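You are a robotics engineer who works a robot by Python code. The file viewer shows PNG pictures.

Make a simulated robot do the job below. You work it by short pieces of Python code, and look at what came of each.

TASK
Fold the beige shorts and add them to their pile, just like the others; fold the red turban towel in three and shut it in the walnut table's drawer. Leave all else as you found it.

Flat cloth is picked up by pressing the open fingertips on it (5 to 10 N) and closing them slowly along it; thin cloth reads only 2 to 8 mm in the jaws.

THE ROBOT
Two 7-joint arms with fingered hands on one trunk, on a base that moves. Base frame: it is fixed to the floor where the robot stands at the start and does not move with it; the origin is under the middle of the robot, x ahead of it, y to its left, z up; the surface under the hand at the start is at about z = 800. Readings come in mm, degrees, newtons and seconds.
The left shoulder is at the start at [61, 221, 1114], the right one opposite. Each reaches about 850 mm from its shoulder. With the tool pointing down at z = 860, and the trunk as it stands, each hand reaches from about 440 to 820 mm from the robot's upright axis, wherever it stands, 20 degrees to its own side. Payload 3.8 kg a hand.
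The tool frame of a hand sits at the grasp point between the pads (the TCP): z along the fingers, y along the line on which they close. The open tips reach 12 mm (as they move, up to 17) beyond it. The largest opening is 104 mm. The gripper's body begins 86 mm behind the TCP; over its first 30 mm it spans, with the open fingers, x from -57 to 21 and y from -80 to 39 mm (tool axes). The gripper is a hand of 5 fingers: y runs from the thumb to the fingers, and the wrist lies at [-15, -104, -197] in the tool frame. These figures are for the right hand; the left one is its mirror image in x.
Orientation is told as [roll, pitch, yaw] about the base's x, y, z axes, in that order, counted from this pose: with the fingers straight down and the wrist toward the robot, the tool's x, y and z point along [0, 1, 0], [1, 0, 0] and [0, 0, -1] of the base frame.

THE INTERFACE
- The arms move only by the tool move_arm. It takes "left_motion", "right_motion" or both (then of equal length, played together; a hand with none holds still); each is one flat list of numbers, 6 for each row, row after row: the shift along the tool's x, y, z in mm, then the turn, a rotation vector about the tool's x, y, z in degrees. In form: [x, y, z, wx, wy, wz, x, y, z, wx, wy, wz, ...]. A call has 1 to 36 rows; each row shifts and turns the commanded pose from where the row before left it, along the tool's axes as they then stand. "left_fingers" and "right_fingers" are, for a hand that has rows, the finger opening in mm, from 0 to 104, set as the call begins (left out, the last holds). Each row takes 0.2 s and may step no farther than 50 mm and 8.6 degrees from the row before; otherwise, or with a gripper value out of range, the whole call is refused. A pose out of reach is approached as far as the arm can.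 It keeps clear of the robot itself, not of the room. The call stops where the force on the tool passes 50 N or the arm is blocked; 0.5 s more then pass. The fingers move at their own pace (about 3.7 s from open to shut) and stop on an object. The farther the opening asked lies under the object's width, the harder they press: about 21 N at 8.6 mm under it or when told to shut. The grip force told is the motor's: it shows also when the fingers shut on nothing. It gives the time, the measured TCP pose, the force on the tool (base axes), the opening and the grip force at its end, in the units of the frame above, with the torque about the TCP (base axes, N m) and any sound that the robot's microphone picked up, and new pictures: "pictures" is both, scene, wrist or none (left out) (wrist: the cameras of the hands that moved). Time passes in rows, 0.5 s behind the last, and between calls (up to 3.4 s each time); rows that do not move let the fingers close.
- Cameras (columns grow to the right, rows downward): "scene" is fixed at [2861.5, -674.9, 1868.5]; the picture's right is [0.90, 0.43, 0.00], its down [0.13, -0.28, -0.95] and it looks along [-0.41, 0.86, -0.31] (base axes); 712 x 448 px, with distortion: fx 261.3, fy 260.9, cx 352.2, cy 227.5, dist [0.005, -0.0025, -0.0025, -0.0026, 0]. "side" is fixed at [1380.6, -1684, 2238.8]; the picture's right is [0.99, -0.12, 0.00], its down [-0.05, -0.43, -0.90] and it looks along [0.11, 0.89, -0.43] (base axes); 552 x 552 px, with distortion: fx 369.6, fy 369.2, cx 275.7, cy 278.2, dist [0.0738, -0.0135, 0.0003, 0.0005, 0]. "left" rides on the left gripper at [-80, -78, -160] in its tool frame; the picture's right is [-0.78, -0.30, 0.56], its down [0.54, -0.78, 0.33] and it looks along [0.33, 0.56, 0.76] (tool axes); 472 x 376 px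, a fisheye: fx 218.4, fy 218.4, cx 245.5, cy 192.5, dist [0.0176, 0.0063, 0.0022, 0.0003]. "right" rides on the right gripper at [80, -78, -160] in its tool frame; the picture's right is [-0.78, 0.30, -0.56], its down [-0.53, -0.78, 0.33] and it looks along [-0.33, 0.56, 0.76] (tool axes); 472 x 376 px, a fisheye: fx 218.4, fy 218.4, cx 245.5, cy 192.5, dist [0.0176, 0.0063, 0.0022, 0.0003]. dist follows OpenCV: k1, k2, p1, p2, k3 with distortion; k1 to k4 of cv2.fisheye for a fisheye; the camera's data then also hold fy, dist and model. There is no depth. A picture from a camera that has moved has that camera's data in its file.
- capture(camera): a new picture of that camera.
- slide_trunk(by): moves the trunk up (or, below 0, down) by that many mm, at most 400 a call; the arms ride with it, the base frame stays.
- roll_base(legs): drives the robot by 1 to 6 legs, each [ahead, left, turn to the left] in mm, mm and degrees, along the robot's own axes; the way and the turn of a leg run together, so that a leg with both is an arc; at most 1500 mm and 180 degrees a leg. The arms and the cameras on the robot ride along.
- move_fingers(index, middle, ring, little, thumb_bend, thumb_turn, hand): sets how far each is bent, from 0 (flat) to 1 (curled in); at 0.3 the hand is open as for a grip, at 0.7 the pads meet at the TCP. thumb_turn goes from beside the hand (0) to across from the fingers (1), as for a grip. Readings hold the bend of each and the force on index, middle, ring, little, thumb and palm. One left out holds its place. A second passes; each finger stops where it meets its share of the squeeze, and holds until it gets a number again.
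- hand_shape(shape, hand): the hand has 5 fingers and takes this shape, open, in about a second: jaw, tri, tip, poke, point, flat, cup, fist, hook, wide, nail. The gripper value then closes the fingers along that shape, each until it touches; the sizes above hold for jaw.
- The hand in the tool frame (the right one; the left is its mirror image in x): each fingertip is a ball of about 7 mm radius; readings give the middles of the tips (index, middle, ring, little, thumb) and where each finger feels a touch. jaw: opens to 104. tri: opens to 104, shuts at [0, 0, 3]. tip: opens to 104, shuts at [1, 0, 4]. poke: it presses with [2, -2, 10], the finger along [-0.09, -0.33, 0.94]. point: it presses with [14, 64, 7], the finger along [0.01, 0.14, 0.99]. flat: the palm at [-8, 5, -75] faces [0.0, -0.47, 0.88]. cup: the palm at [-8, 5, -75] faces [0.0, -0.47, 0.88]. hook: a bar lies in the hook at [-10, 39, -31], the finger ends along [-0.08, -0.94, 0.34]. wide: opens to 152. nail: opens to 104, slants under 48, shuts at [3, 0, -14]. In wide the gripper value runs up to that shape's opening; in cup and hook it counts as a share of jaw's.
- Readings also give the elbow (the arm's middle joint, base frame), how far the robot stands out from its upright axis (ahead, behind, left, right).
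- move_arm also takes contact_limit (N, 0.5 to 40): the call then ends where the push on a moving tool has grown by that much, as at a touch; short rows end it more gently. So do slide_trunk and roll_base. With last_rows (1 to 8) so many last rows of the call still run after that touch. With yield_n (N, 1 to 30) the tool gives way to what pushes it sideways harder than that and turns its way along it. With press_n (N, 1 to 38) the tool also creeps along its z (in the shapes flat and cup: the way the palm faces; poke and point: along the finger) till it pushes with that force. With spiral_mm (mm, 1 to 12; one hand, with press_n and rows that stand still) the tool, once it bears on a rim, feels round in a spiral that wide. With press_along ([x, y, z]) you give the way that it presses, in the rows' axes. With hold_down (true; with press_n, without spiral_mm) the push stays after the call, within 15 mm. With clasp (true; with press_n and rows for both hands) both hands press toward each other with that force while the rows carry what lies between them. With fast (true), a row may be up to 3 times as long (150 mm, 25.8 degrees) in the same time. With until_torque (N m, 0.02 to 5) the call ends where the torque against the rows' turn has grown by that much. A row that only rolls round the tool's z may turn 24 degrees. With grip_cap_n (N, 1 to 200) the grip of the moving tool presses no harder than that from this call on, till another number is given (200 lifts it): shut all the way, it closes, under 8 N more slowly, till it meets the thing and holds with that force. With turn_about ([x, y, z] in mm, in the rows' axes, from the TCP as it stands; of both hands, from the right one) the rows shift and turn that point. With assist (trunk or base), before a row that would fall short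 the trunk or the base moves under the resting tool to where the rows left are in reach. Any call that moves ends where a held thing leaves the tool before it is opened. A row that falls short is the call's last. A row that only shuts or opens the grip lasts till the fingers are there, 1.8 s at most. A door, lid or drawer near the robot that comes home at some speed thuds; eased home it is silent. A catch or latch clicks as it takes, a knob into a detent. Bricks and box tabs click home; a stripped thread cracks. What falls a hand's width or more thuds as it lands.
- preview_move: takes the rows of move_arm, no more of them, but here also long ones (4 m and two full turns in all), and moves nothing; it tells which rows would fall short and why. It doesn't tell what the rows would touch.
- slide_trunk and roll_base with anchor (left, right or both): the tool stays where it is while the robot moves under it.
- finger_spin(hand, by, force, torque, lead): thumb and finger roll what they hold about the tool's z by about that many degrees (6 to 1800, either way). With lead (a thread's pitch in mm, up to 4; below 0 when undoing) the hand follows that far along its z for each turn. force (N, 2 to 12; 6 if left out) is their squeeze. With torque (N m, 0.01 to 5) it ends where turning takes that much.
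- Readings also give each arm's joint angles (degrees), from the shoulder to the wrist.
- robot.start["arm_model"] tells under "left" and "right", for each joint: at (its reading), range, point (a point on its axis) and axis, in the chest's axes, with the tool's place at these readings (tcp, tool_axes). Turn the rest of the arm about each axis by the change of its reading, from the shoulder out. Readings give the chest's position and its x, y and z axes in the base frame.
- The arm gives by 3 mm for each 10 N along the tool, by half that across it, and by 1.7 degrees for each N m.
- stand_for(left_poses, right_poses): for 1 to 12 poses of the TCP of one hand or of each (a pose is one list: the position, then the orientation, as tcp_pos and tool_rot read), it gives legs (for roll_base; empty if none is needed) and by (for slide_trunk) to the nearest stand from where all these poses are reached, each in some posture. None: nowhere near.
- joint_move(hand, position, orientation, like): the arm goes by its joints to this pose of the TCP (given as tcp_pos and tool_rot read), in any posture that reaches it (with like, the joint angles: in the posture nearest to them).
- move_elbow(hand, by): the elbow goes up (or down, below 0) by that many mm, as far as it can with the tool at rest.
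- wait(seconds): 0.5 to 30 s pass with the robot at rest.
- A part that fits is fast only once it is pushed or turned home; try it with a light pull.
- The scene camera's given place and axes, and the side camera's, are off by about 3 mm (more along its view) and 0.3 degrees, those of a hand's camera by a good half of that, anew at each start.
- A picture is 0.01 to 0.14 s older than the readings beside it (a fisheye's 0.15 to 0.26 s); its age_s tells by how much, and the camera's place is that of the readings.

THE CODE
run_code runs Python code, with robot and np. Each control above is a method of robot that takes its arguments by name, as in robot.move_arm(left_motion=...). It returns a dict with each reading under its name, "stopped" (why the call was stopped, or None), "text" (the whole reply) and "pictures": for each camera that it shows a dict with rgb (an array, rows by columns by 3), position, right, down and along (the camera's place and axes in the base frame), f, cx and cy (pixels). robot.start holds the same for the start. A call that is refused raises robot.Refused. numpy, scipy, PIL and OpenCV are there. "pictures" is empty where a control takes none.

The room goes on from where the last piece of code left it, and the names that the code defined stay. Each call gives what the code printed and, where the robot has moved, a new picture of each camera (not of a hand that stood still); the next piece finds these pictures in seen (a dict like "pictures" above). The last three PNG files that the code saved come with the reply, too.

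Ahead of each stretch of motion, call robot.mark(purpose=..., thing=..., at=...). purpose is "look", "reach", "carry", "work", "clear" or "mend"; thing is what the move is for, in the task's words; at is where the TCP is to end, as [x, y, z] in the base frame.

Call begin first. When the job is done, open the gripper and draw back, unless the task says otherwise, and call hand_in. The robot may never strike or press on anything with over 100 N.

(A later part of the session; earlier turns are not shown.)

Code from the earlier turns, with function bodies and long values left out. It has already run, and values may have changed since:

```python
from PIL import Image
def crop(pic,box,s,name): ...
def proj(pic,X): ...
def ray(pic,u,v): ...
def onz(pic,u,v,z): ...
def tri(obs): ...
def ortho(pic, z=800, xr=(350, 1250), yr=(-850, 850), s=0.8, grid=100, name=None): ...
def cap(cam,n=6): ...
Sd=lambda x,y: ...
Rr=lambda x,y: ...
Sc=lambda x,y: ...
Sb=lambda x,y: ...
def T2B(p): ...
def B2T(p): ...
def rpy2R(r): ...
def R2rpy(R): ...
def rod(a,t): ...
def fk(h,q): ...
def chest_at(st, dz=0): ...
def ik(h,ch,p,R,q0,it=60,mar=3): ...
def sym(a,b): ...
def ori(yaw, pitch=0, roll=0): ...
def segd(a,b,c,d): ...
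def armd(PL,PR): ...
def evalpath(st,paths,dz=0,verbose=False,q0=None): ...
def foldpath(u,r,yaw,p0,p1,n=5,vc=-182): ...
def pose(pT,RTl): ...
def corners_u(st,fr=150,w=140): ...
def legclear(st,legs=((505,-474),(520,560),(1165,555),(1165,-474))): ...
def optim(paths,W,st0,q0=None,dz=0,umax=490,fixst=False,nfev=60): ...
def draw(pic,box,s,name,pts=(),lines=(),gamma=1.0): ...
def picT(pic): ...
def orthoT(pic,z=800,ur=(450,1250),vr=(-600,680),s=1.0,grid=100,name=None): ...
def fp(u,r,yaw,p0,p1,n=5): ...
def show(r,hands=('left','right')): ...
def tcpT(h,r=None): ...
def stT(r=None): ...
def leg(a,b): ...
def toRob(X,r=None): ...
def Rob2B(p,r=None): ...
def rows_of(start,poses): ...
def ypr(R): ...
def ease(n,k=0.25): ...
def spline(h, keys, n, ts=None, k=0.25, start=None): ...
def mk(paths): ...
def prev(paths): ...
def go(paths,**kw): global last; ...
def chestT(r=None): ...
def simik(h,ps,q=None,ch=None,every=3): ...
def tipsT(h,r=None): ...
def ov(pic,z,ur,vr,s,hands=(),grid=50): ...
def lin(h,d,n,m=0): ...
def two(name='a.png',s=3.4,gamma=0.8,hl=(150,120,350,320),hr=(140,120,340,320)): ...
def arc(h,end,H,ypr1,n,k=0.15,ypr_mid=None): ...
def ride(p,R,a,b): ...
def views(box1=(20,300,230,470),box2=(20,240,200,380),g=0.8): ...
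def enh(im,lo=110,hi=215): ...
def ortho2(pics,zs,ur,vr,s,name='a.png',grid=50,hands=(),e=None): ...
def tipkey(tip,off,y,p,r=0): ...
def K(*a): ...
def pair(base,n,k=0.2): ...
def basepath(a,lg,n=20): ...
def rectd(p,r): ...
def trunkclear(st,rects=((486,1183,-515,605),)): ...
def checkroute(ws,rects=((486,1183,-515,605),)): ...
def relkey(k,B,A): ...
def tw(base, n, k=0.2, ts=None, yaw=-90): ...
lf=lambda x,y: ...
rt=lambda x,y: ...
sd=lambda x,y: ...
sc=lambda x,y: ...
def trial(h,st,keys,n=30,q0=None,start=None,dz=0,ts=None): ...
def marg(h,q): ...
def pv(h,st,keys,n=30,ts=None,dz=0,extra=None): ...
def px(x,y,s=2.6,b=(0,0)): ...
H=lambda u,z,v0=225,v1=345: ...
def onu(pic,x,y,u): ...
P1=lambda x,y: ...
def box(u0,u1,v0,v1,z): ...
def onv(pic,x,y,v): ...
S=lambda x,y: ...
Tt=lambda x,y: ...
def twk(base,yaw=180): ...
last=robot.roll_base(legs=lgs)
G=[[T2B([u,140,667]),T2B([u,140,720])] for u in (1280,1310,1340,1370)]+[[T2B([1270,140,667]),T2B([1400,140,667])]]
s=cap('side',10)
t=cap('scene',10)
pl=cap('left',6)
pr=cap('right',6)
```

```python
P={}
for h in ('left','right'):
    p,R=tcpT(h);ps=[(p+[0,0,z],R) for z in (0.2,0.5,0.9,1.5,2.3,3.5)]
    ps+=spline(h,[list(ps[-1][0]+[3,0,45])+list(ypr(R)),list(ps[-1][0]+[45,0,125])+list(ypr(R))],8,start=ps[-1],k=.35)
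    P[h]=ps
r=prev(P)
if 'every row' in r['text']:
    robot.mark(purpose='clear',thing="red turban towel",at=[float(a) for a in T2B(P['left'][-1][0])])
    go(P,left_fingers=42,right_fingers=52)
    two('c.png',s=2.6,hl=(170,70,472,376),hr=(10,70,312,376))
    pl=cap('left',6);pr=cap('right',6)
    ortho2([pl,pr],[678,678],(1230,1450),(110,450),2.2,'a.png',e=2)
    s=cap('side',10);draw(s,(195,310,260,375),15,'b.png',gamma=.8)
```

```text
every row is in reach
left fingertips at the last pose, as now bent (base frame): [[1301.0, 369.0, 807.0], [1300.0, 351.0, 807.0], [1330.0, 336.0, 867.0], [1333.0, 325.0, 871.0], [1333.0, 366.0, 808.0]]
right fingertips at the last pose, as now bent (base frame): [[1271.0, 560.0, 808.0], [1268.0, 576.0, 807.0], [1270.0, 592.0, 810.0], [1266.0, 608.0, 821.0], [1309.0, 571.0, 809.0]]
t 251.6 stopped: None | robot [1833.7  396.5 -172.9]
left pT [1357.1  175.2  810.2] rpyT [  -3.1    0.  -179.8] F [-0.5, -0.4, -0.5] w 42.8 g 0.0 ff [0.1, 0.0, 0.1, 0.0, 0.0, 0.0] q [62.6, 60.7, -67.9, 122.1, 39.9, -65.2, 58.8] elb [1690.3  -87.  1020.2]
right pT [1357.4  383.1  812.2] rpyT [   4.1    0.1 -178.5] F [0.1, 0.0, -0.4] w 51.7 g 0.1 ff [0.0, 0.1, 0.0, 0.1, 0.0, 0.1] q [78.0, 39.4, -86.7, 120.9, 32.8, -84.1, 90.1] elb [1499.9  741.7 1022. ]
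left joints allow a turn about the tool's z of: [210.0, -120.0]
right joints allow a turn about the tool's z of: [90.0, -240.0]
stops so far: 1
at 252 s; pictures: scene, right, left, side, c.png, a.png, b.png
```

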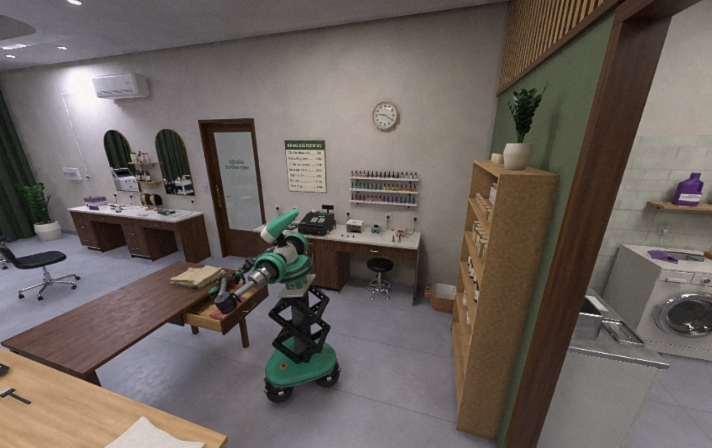

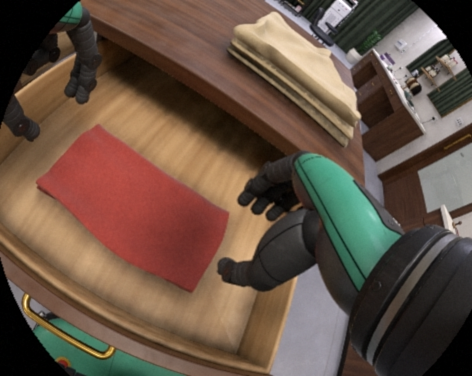

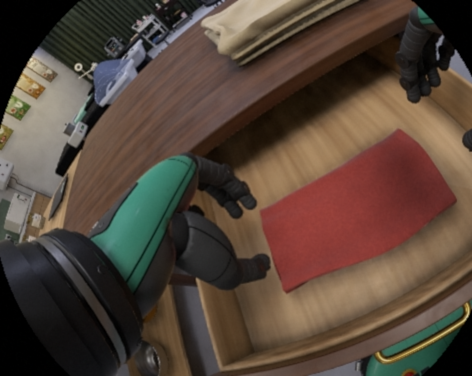

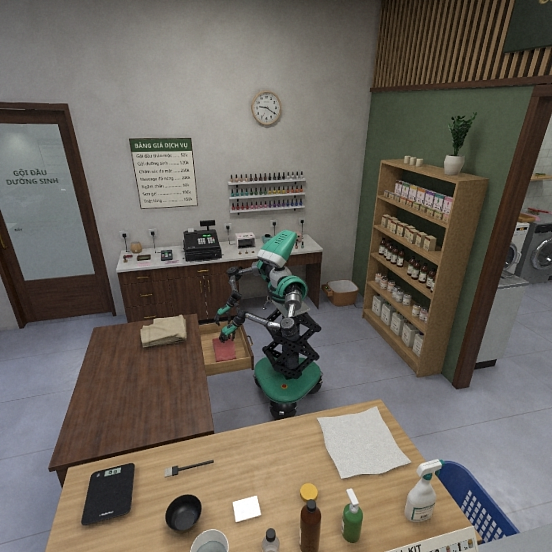

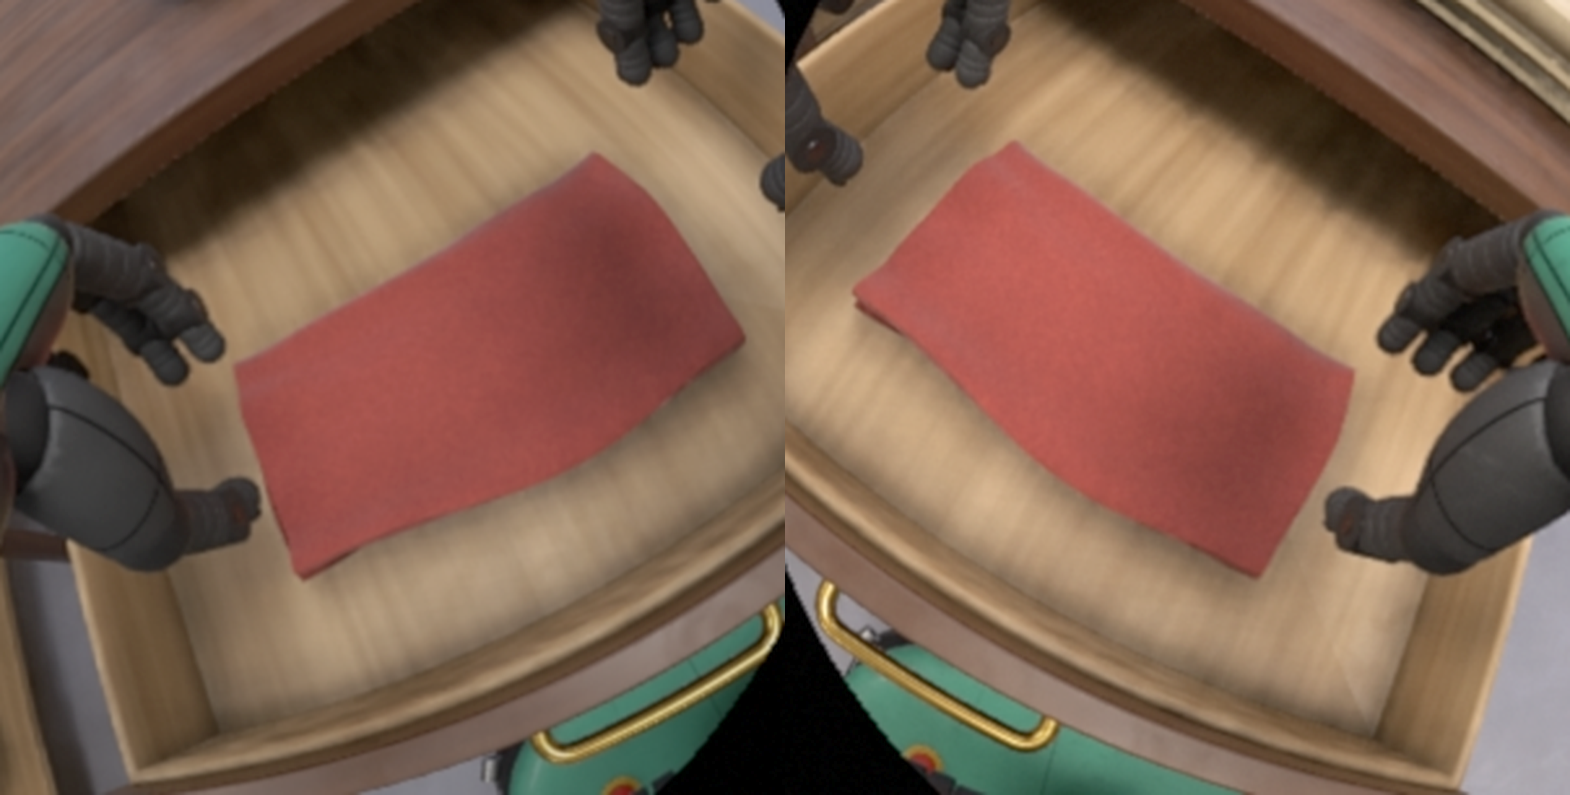

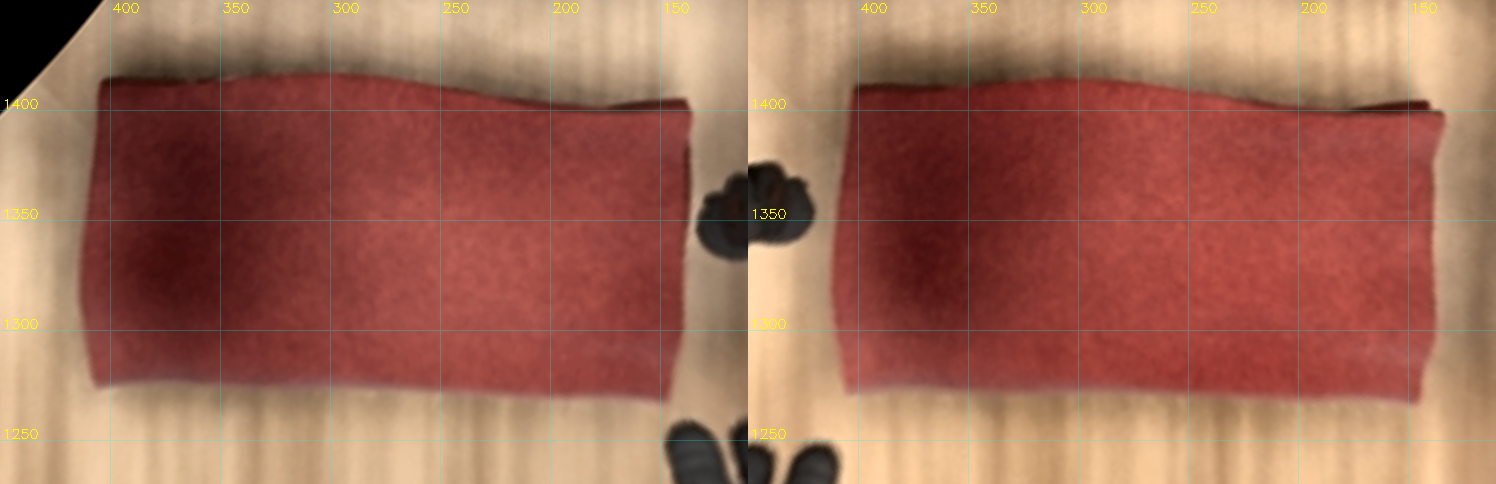

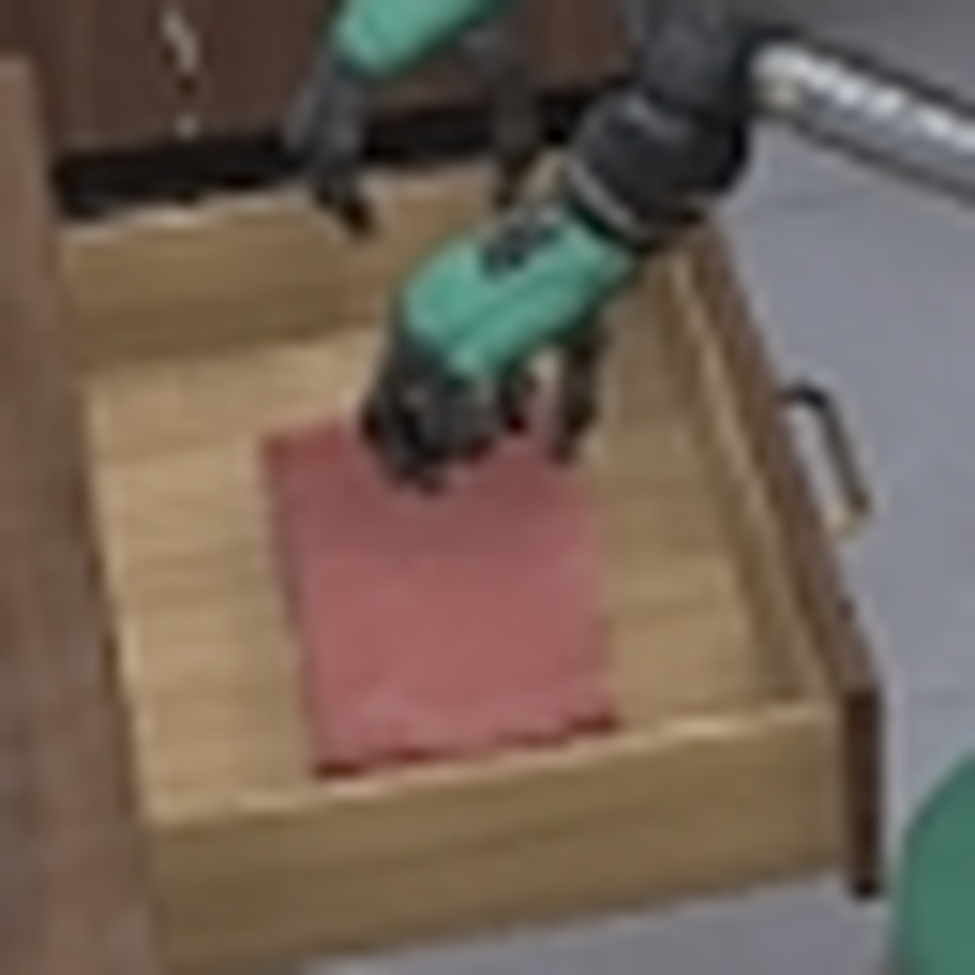

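```python
def pushpath(v,yaw,pit,z=715,u0=1548):
    a=spline('left',[[1460,(175+v)/2,822,(-180+yaw)/2,pit*.45,0],[u0-6,v,800,yaw,pit*.9,0],[u0,v,745,yaw,pit,0],[u0-18,v,z,yaw,pit,0]],16,ts=[.36,.66,.85,1],k=.2)
    b=spline('left',[[1380,v+15,z,(yaw-195)/2,(pit-45)/2,0],[1200,v+25,z,-190,-47,0]],14,start=a[-1])
    return a,b
for v,yaw,pit in [(130,-215,-35),(120,-225,-35),(100,-215,-30),(140,-205,-30),(100,-230,-40),(90,-200,-30)]:
    a,b=pushpath(v,yaw,pit)
    print(v,yaw,pit,robot.preview_move(**mk({'left':a+b}))['text'].split('\n')[0][:330])
    q=np.array(last['left_joint angles']);ch=chestT();o=[]
    for p,R in a+b:
        q,e,pts=ik('left',ch,p,R,q,it=30,mar=2);o.append((q,e,pts))
    for i in (10,15,29):print('   ',i,np.round(o[i][0]),round(o[i][1],1),'elb',np.round(o[i][2][3]),'wr',np.round(o[i][2][5]))
```

```text
130 -215 -35 left hand would fall short: row 7, 8 (row 7: joint 4 at its end (1 is at the shoulder); short by 25.0 mm and 6.0 degrees; another posture of the arm reaches the last pose; with assist the robot looks for a place from which the rows are in reach)
    10 [ 106.  121. -145.  136.   -8.   16.   50.] 0.3 elb [1960.  -73. 1075.] wr [1696.    6.  895.]
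    15 [  83.   90. -138.  121.   63.   35.  -14.] 0.0 elb [1824. -122. 1087.] wr [1684.    4.  817.]
    29 [ 64.  43. -97.  78. 113.  38. -36.] 0.0 elb [1635.  -30.  972.] wr [1410.  103.  773.]
120 -225 -35 every row is in reach
    10 [  94.  111. -132.  129.   -1.   26.   47.] 0.2 elb [1918.  -99. 1102.] wr [1672.  -29.  895.]
    15 [  88.   91. -139.  115.   38.   35.    9.] 0.1 elb [1823. -122. 1088.] wr [1660.  -31.  817.]
    29 [ 62.  44. -94.  77. 111.  37. -35.] 0.0 elb [1641.  -33.  970.] wr [1410.   93.  773.]
100 -215 -30 every row is in reach
    10 [  98.  119. -134.  134.  -14.   16.   61.] 0.2 elb [1953.  -80. 1097.] wr [1688.  -19.  911.]
    15 [  93.   97. -143.  121.   49.   26.    0.] 0.2 elb [1855. -118. 1092.] wr [1676.  -21.  834.]
    29 [  67.   45. -101.   76.  110.   38.  -29.] 0.0 elb [1637.  -39.  984.] wr [1410.   73.  773.]
140 -205 -30 left hand would fall short: row 6, 7, 8, 9, 10 (row 6: joint 4 at its end (1 is at the shoulder); short by 11.0 mm and 2.0 degrees; another posture of the arm reaches the last pose; with assist the robot looks for a place from which the rows are in reach)
    10 [  51.  105. -102.  142.  -86.  -27.  140.] 4.8 elb [1868. -114. 1144.] wr [1705.   43.  905.]
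    15 [  45.   90. -102.  129.  -86.  -35.  139.] 0.1 elb [1823. -122. 1086.] wr [1695.   47.  834.]
    29 [ 52.  42. -79.  78. -72. -31. 137.] 0.1 elb [1658.  -23.  941.] wr [1410.  113.  773.]
STEP left (np.float64(29.147863421285297), np.float64(9.552661282273364))
100 -230 -40 every row is in reach
    10 [  87.  106. -126.  121.    7.   39.   39.] 0.1 elb [1894. -109. 1110.] wr [1664.  -66.  878.]
    15 [  78.   88. -129.  106.   31.   47.   16.] 0.0 elb [1809. -123. 1083.] wr [1651.  -68.  799.]
    29 [ 58.  46. -88.  76. 104.  33. -32.] 0.0 elb [1655.  -38.  963.] wr [1410.   73.  773.]
90 -200 -30 left hand would fall short: row 6, 7, 8, 9, 10 (row 6: joint 4 at its end (1 is at the shoulder); short by 8.0 mm and 1.0 degrees; another posture of the arm reaches the last pose; with assist the robot looks for a place from which the rows are in reach)
    10 [ 109.  132. -145.  140.  -54.    6.   97.] 0.3 elb [2002.  -36. 1062.] wr [1714.   12.  911.]
    15 [  85.   97. -140.  126.   87.   33.  -32.] 0.1 elb [1854. -119. 1095.] wr [1702.   11.  834.]
    29 [  67.   46. -101.   75.  108.   38.  -27.] 0.0 elb [1639.  -41.  985.] wr [1410.   63.  773.]
at 252 s; pictures: scene, side
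```

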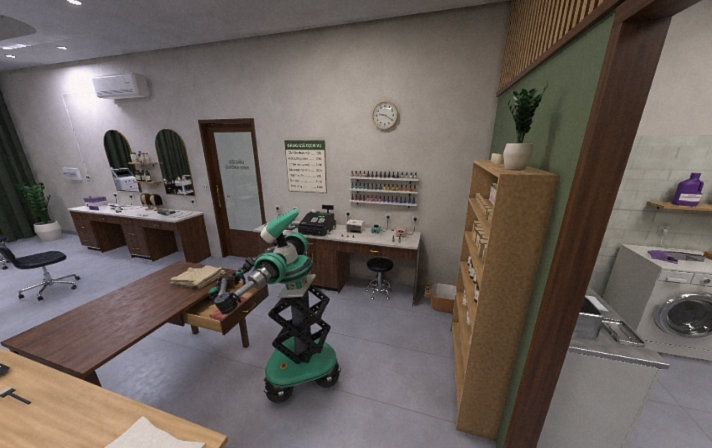

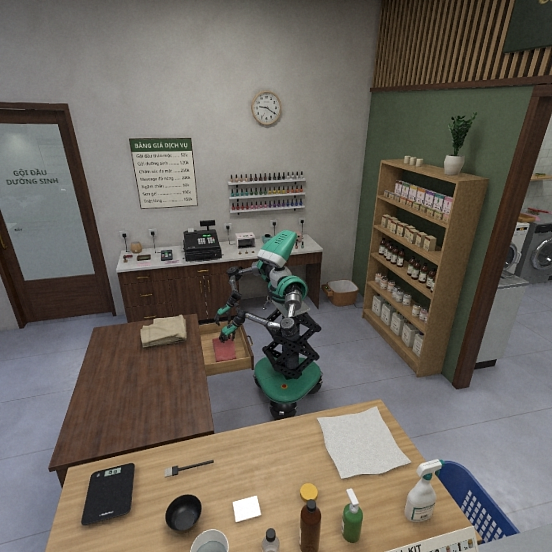

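```python
a=spline('left',[[1465,146,826,-204,-15,0],[1556,116,803,-226,-31,0],[1562,114,745,-226,-35,0],[1547,115,712,-225,-36,0]],17,ts=[.36,.66,.85,1],k=.2)
b=spline('left',[[1385,132,702,-208,-42,0],[1228,145,696,-192,-47,0]],17,start=a[-1],k=.25)
r=prev({'left':a+b+[K(1198,145,696,-192,-47,0)]})
if 'every row' in r['text']:
    robot.mark(purpose='reach',thing="walnut table's drawer",at=[float(x) for x in T2B(a[-1][0])])
    go({'left':a})
    pl=cap('left',4);draw(pl,(100,60,472,376),2.8,'a.png',gamma=.7)
    print(tipsT('left'))
    if not last['stopped'] and np.linalg.norm(tcpT('left')[0]-a[-1][0])<12 and np.linalg.norm(last['left_ft_force'])<12:
        b=spline('left',[[1385,132,702,-208,-42,0],[1228,145,696,-192,-47,0]],17,k=.25)
        robot.mark(purpose='work',thing="walnut table's drawer",at=[float(x) for x in T2B([1207,145,696])])
        go({'left':b})
        pl=cap('left',4);draw(pl,(100,60,472,376),2.8,'b.png',gamma=.7)
        pr=cap('right',4);draw(pr,(0,0,472,376),2.4,'c.png',gamma=.7)
```

```text
every row is in reach
left fingertips at the last pose, as now bent (base frame): [[1144.0, 320.0, 714.0], [1143.0, 303.0, 714.0], [1209.0, 283.0, 729.0], [1214.0, 271.0, 732.0], [1183.0, 308.0, 673.0]]
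t 255.4 stopped: None | robot [1833.7  396.5 -172.9]
left pT [1546.7  113.8  711.7] rpyT [  0.1 -35.6 134.5] F [0.1, 0.1, -0.3] w 42.8 g 0.1 ff [0.0, 0.0, 0.0, 0.0, 0.0, 0.1] q [79.2, 91.9, -132.4, 114.5, 36.6, 38.3, 8.7] elb [1829.9 -121.8 1090.9]
left joints allow a turn about the tool's z of: [220.0, -100.0]
stops so far: 1
[[1535.1  137.9  724.4]
 [1523.4  125.1  724.7]
 [1556.9   69.4  753.4]
 [1551.1   58.1  757.6]
 [1562.1   97.2  691.9]]
t 259.2 stopped: None | robot [1833.7  396.5 -172.9]
left pT [1229.9  143.7  697.3] rpyT [ -0.3 -47.7 168.6] F [5.0, -0.3, 0.4] w 42.6 g 0.1 ff [0.1, 5.1, 0.0, 0.0, 0.1, 0.0] q [64.9, 45.7, -103.5, 79.1, 108.2, 43.0, -29.2] elb [1643.4  -40.1  978.2]
left joints allow a turn about the tool's z of: [280.0, -230.0]
stops so far: 1
at 259 s; pictures: scene, left, side, a.png, b.png, c.png
```

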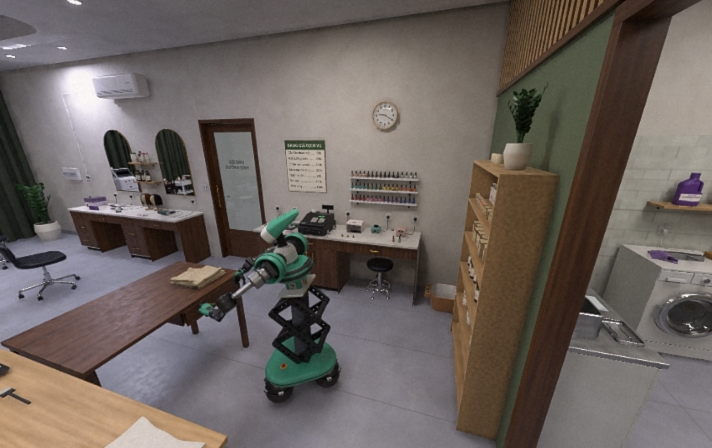

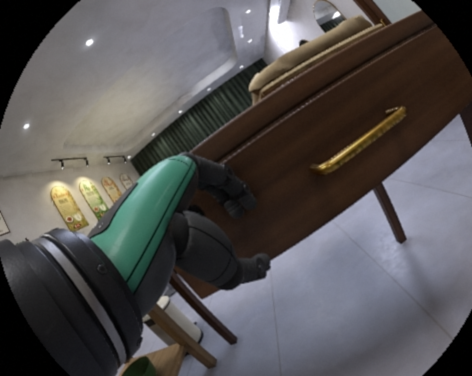

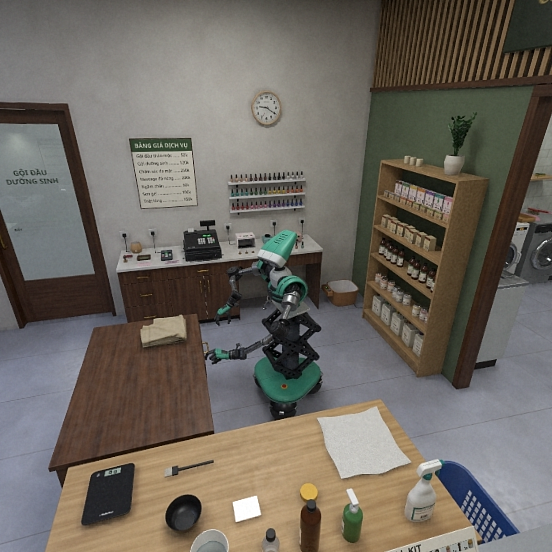

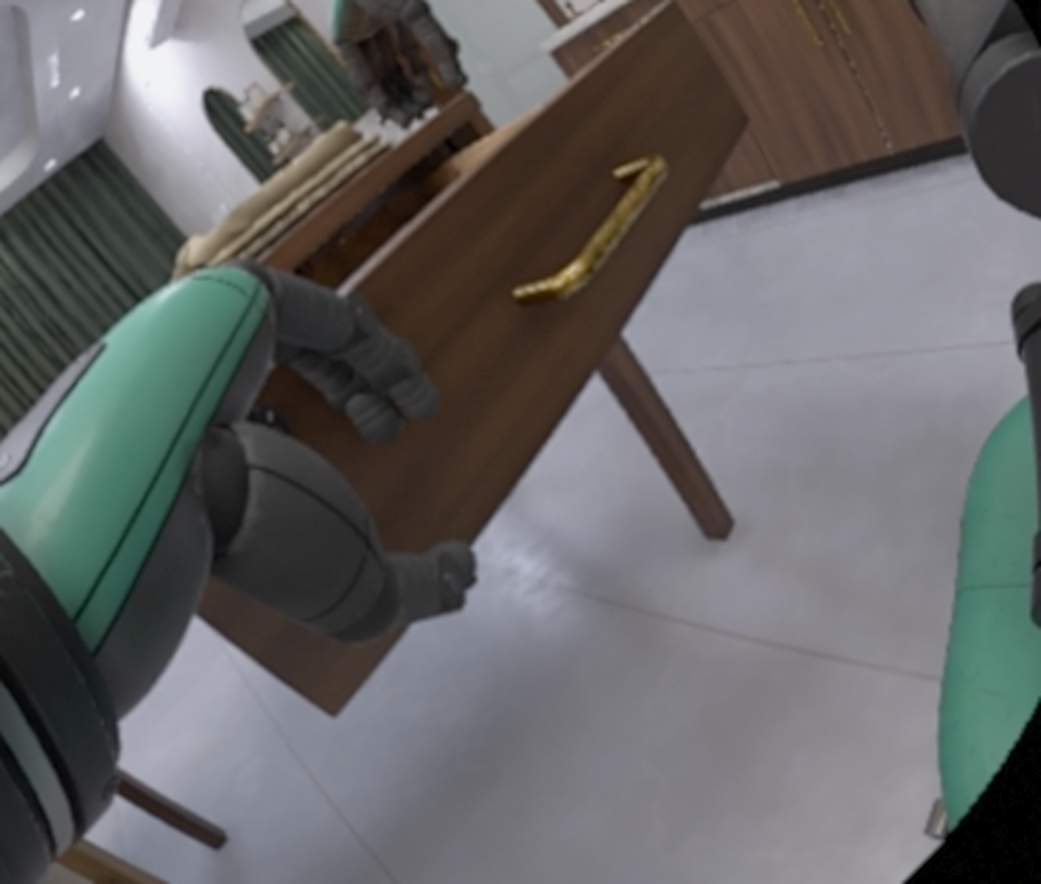

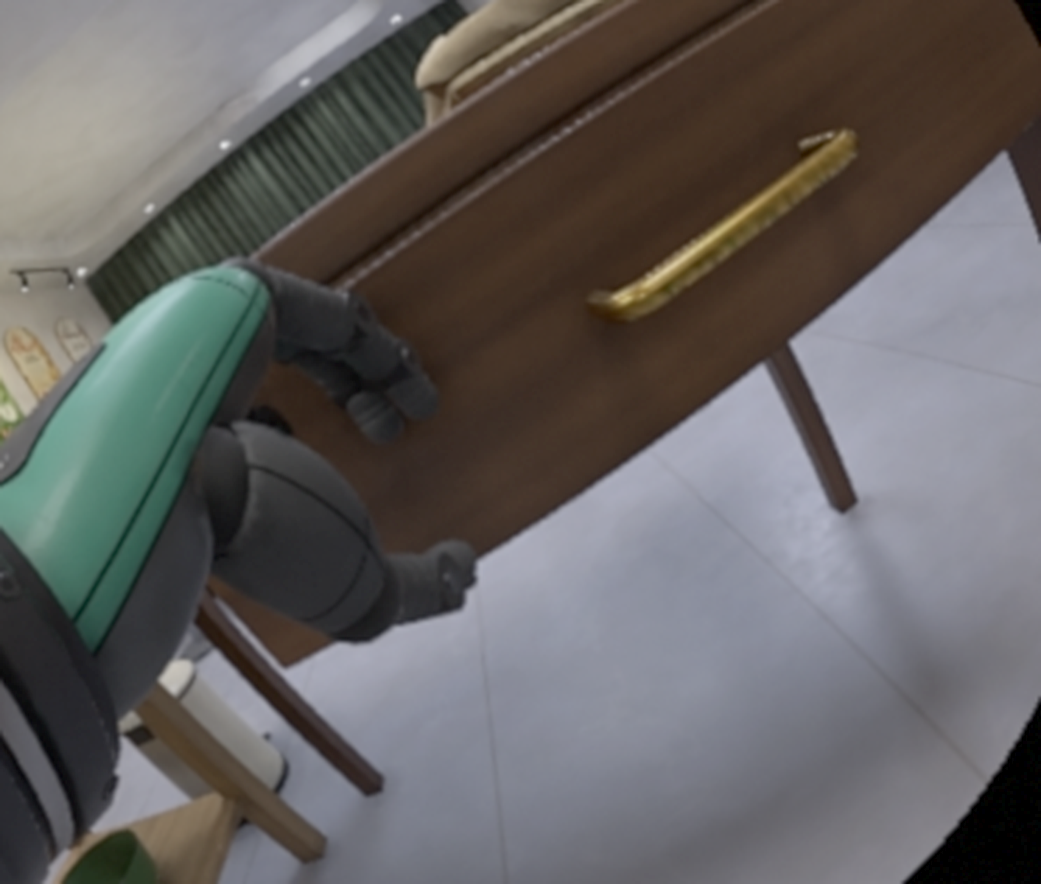

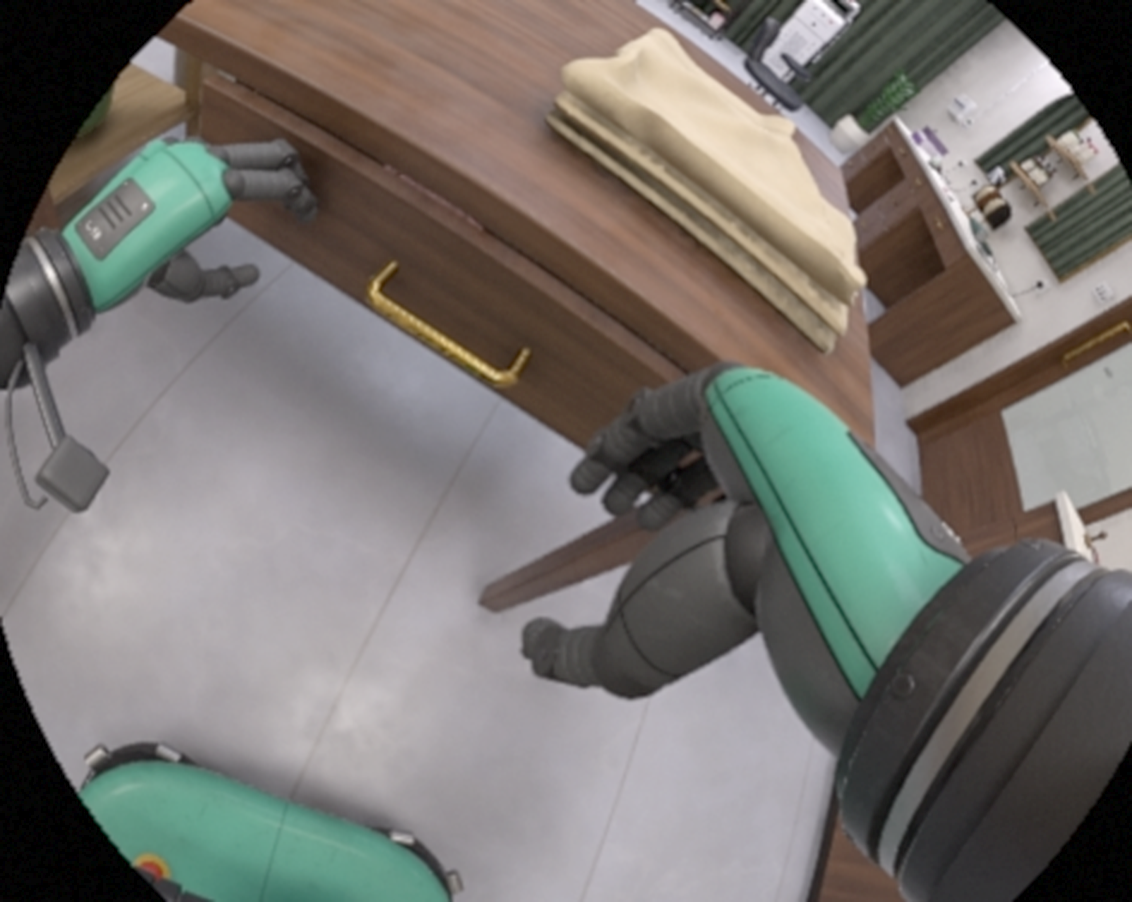

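```python
p,R=tcpT('left')
go({'left':[(p+[-x,0,-0.06*x],R) for x in (4,8,12,16,19,22,24,26,28,30,32,34,36,38)]},contact_limit=5)
print(tipsT('left'))
pr=cap('right',6);pl=cap('left',6)
bar=[T2B([1172,227,706]),T2B([1207,227,706]),T2B([1207,337,706]),T2B([1172,337,706])]
draw(pr,(50,0,330,220),4,'a.png',lines=[bar,[T2B([1172,39,763]),T2B([1172,39,647]),T2B([1172,525,647])]],gamma=.7)
draw(pl,(160,20,472,320),3.4,'b.png',lines=[bar],gamma=.7)
```

```text
t 261.2 stopped: stopped in row 8 (left hand): the force on the tool changed by as much as was asked; the commanded pose now lies on the row's line, as far along as the tool got | robot [1833.6  396.5 -172.9]
left pT [1209.7  144.6  696. ] rpyT [ -0.1 -47.8 168.5] F [3.3, 0.5, -0.1] w 42.8 g 0.1 ff [0.0, 3.9, 0.0, 0.1, 0.0, 0.0] q [65.1, 42.6, -102.4, 74.1, 107.0, 41.1, -27.0] elb [1633.   -28.6  972.8]
left joints allow a turn about the tool's z of: [280.0, -330.0]
heard: thud
stops so far: 1
stopped in row 8 (left hand): the force on the tool changed by as much as was asked; the commanded pose now lies on the row's line, as far along as the tool got
[[1189.8  157.5  713.8]
 [1186.6  140.5  714.1]
 [1250.7  111.7  728.5]
 [1252.9   99.   731.7]
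 [1227.1  140.4  671.9]]
at 261 s; pictures: scene, left, side, a.png, b.png
```

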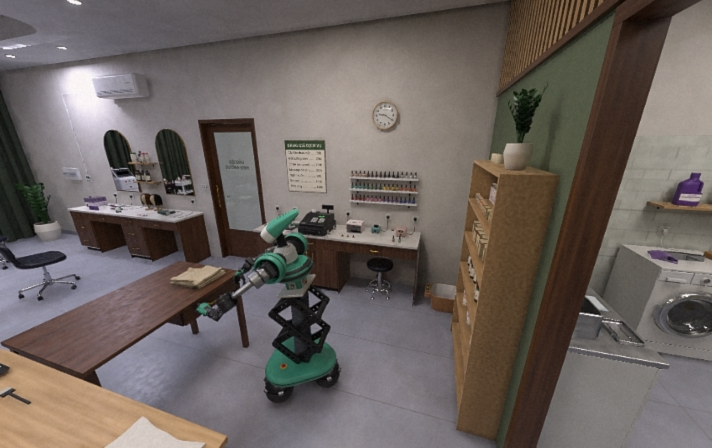

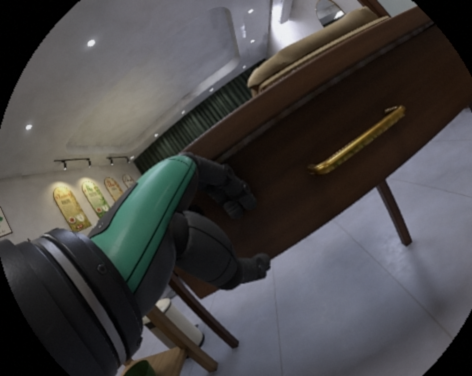

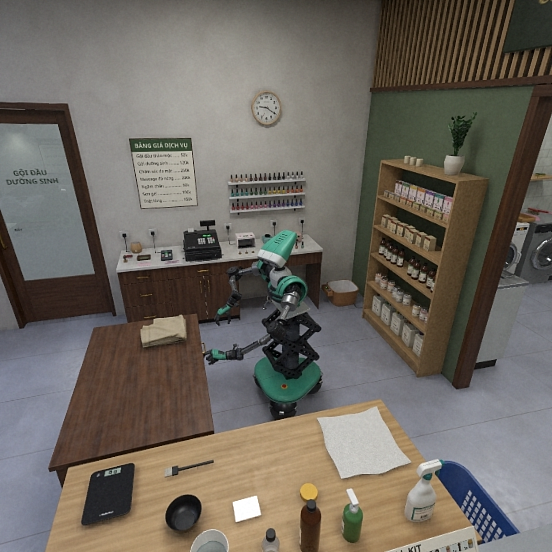

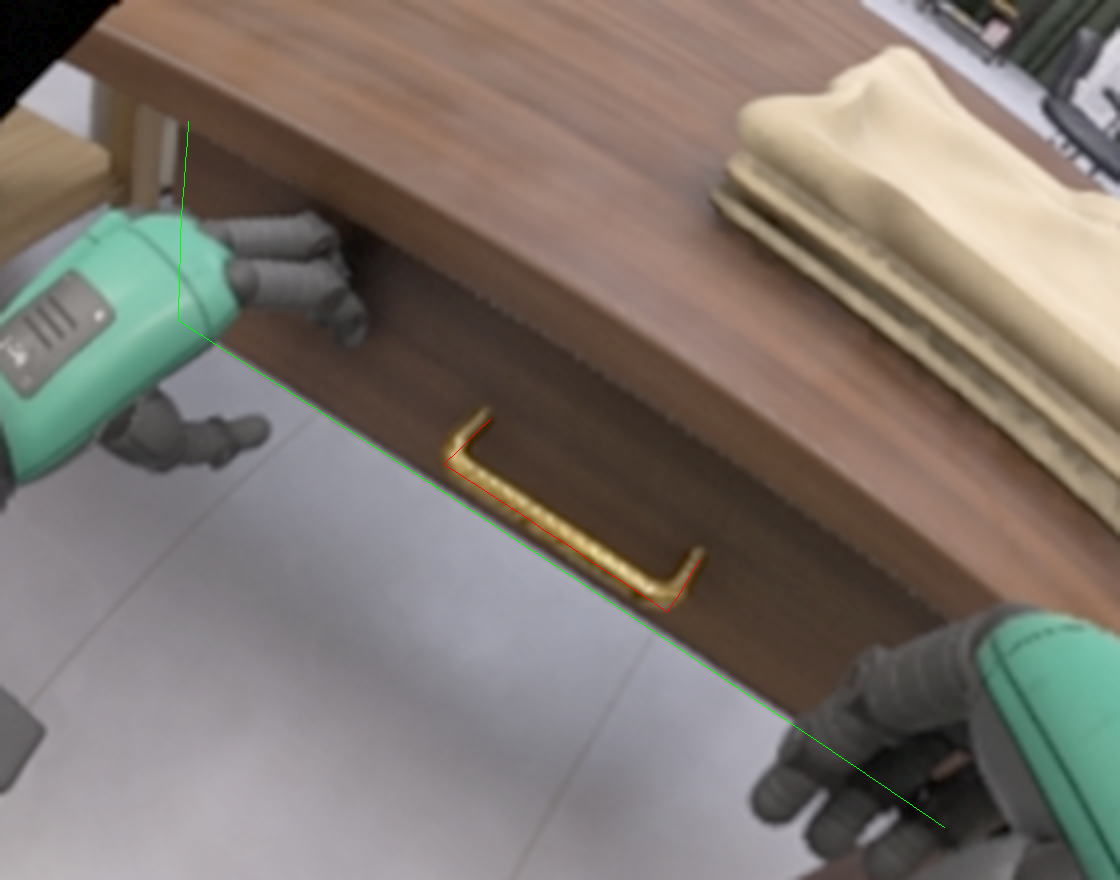

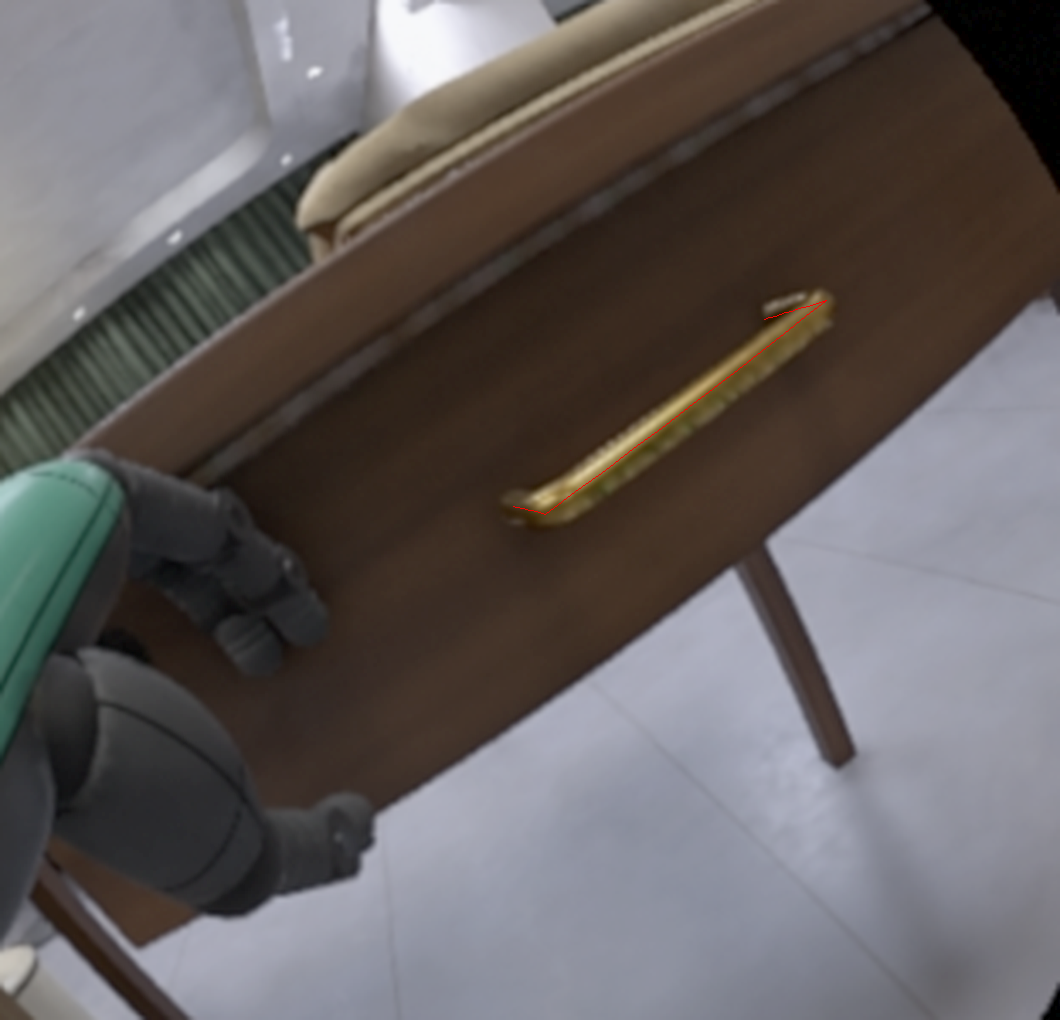

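```python
P={'left':spline('left',[[1270,143,708,-192,-45,0],[1370,135,780,-192,-32,0]],9,k=.3)}
r=prev(P)
if 'every row' in r['text']:
    robot.mark(purpose='clear',thing="walnut table's drawer",at=[float(x) for x in T2B([1370,135,780])])
    go(P)
s=cap('side',8);t=cap('scene',8);pl=cap('left',6);pr=cap('right',6)
s0=robot.start['pictures']['side']['rgb'] if 'side' in robot.start['pictures'] else None
t0=robot.start['pictures']['scene']['rgb']
print(list(robot.start['pictures']))
up=lambda a,k:np.array(Image.fromarray(a).resize((int(a.shape[1]*k),int(a.shape[0]*k)),Image.LANCZOS))
Image.fromarray(np.vstack([up(t0[130:448],1.9),up(t['rgb'][130:448],1.9)])).save('a.png')
if s0 is not None:Image.fromarray(np.hstack([up(s0[130:],1.5),up(s['rgb'][130:],1.5)])).save('b.png')
bar=[T2B([1172,227,706]),T2B([1207,227,706]),T2B([1207,337,706]),T2B([1172,337,706])]
draw(pl,(0,0,472,376),2.6,'c.png',lines=[bar],gamma=.7)
```

```text
every row is in reach
left fingertips at the last pose, as now bent (base frame): [[1311.0, 333.0, 793.0], [1310.0, 316.0, 793.0], [1369.0, 296.0, 826.0], [1373.0, 285.0, 830.0], [1359.0, 321.0, 764.0]]
t 263.5 stopped: None | robot [1833.7  396.5 -172.9]
left pT [1368.   133.7  781.1] rpyT [  0.  -31.3 167.8] F [-0.6, 0.1, -0.2] w 42.5 g 0.1 ff [0.1, 0.0, 0.0, 0.0, 0.1, 0.0] q [74.5, 77.6, -105.6, 125.1, 145.9, 34.2, -70.5] elb [1754.8 -117.3 1066.1]
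left joints allow a turn about the tool's z of: [30.0, -40.0]
stops so far: 1
['scene', 'right', 'left', 'side']
at 264 s; pictures: scene, left, side, a.png, b.png, c.png
```

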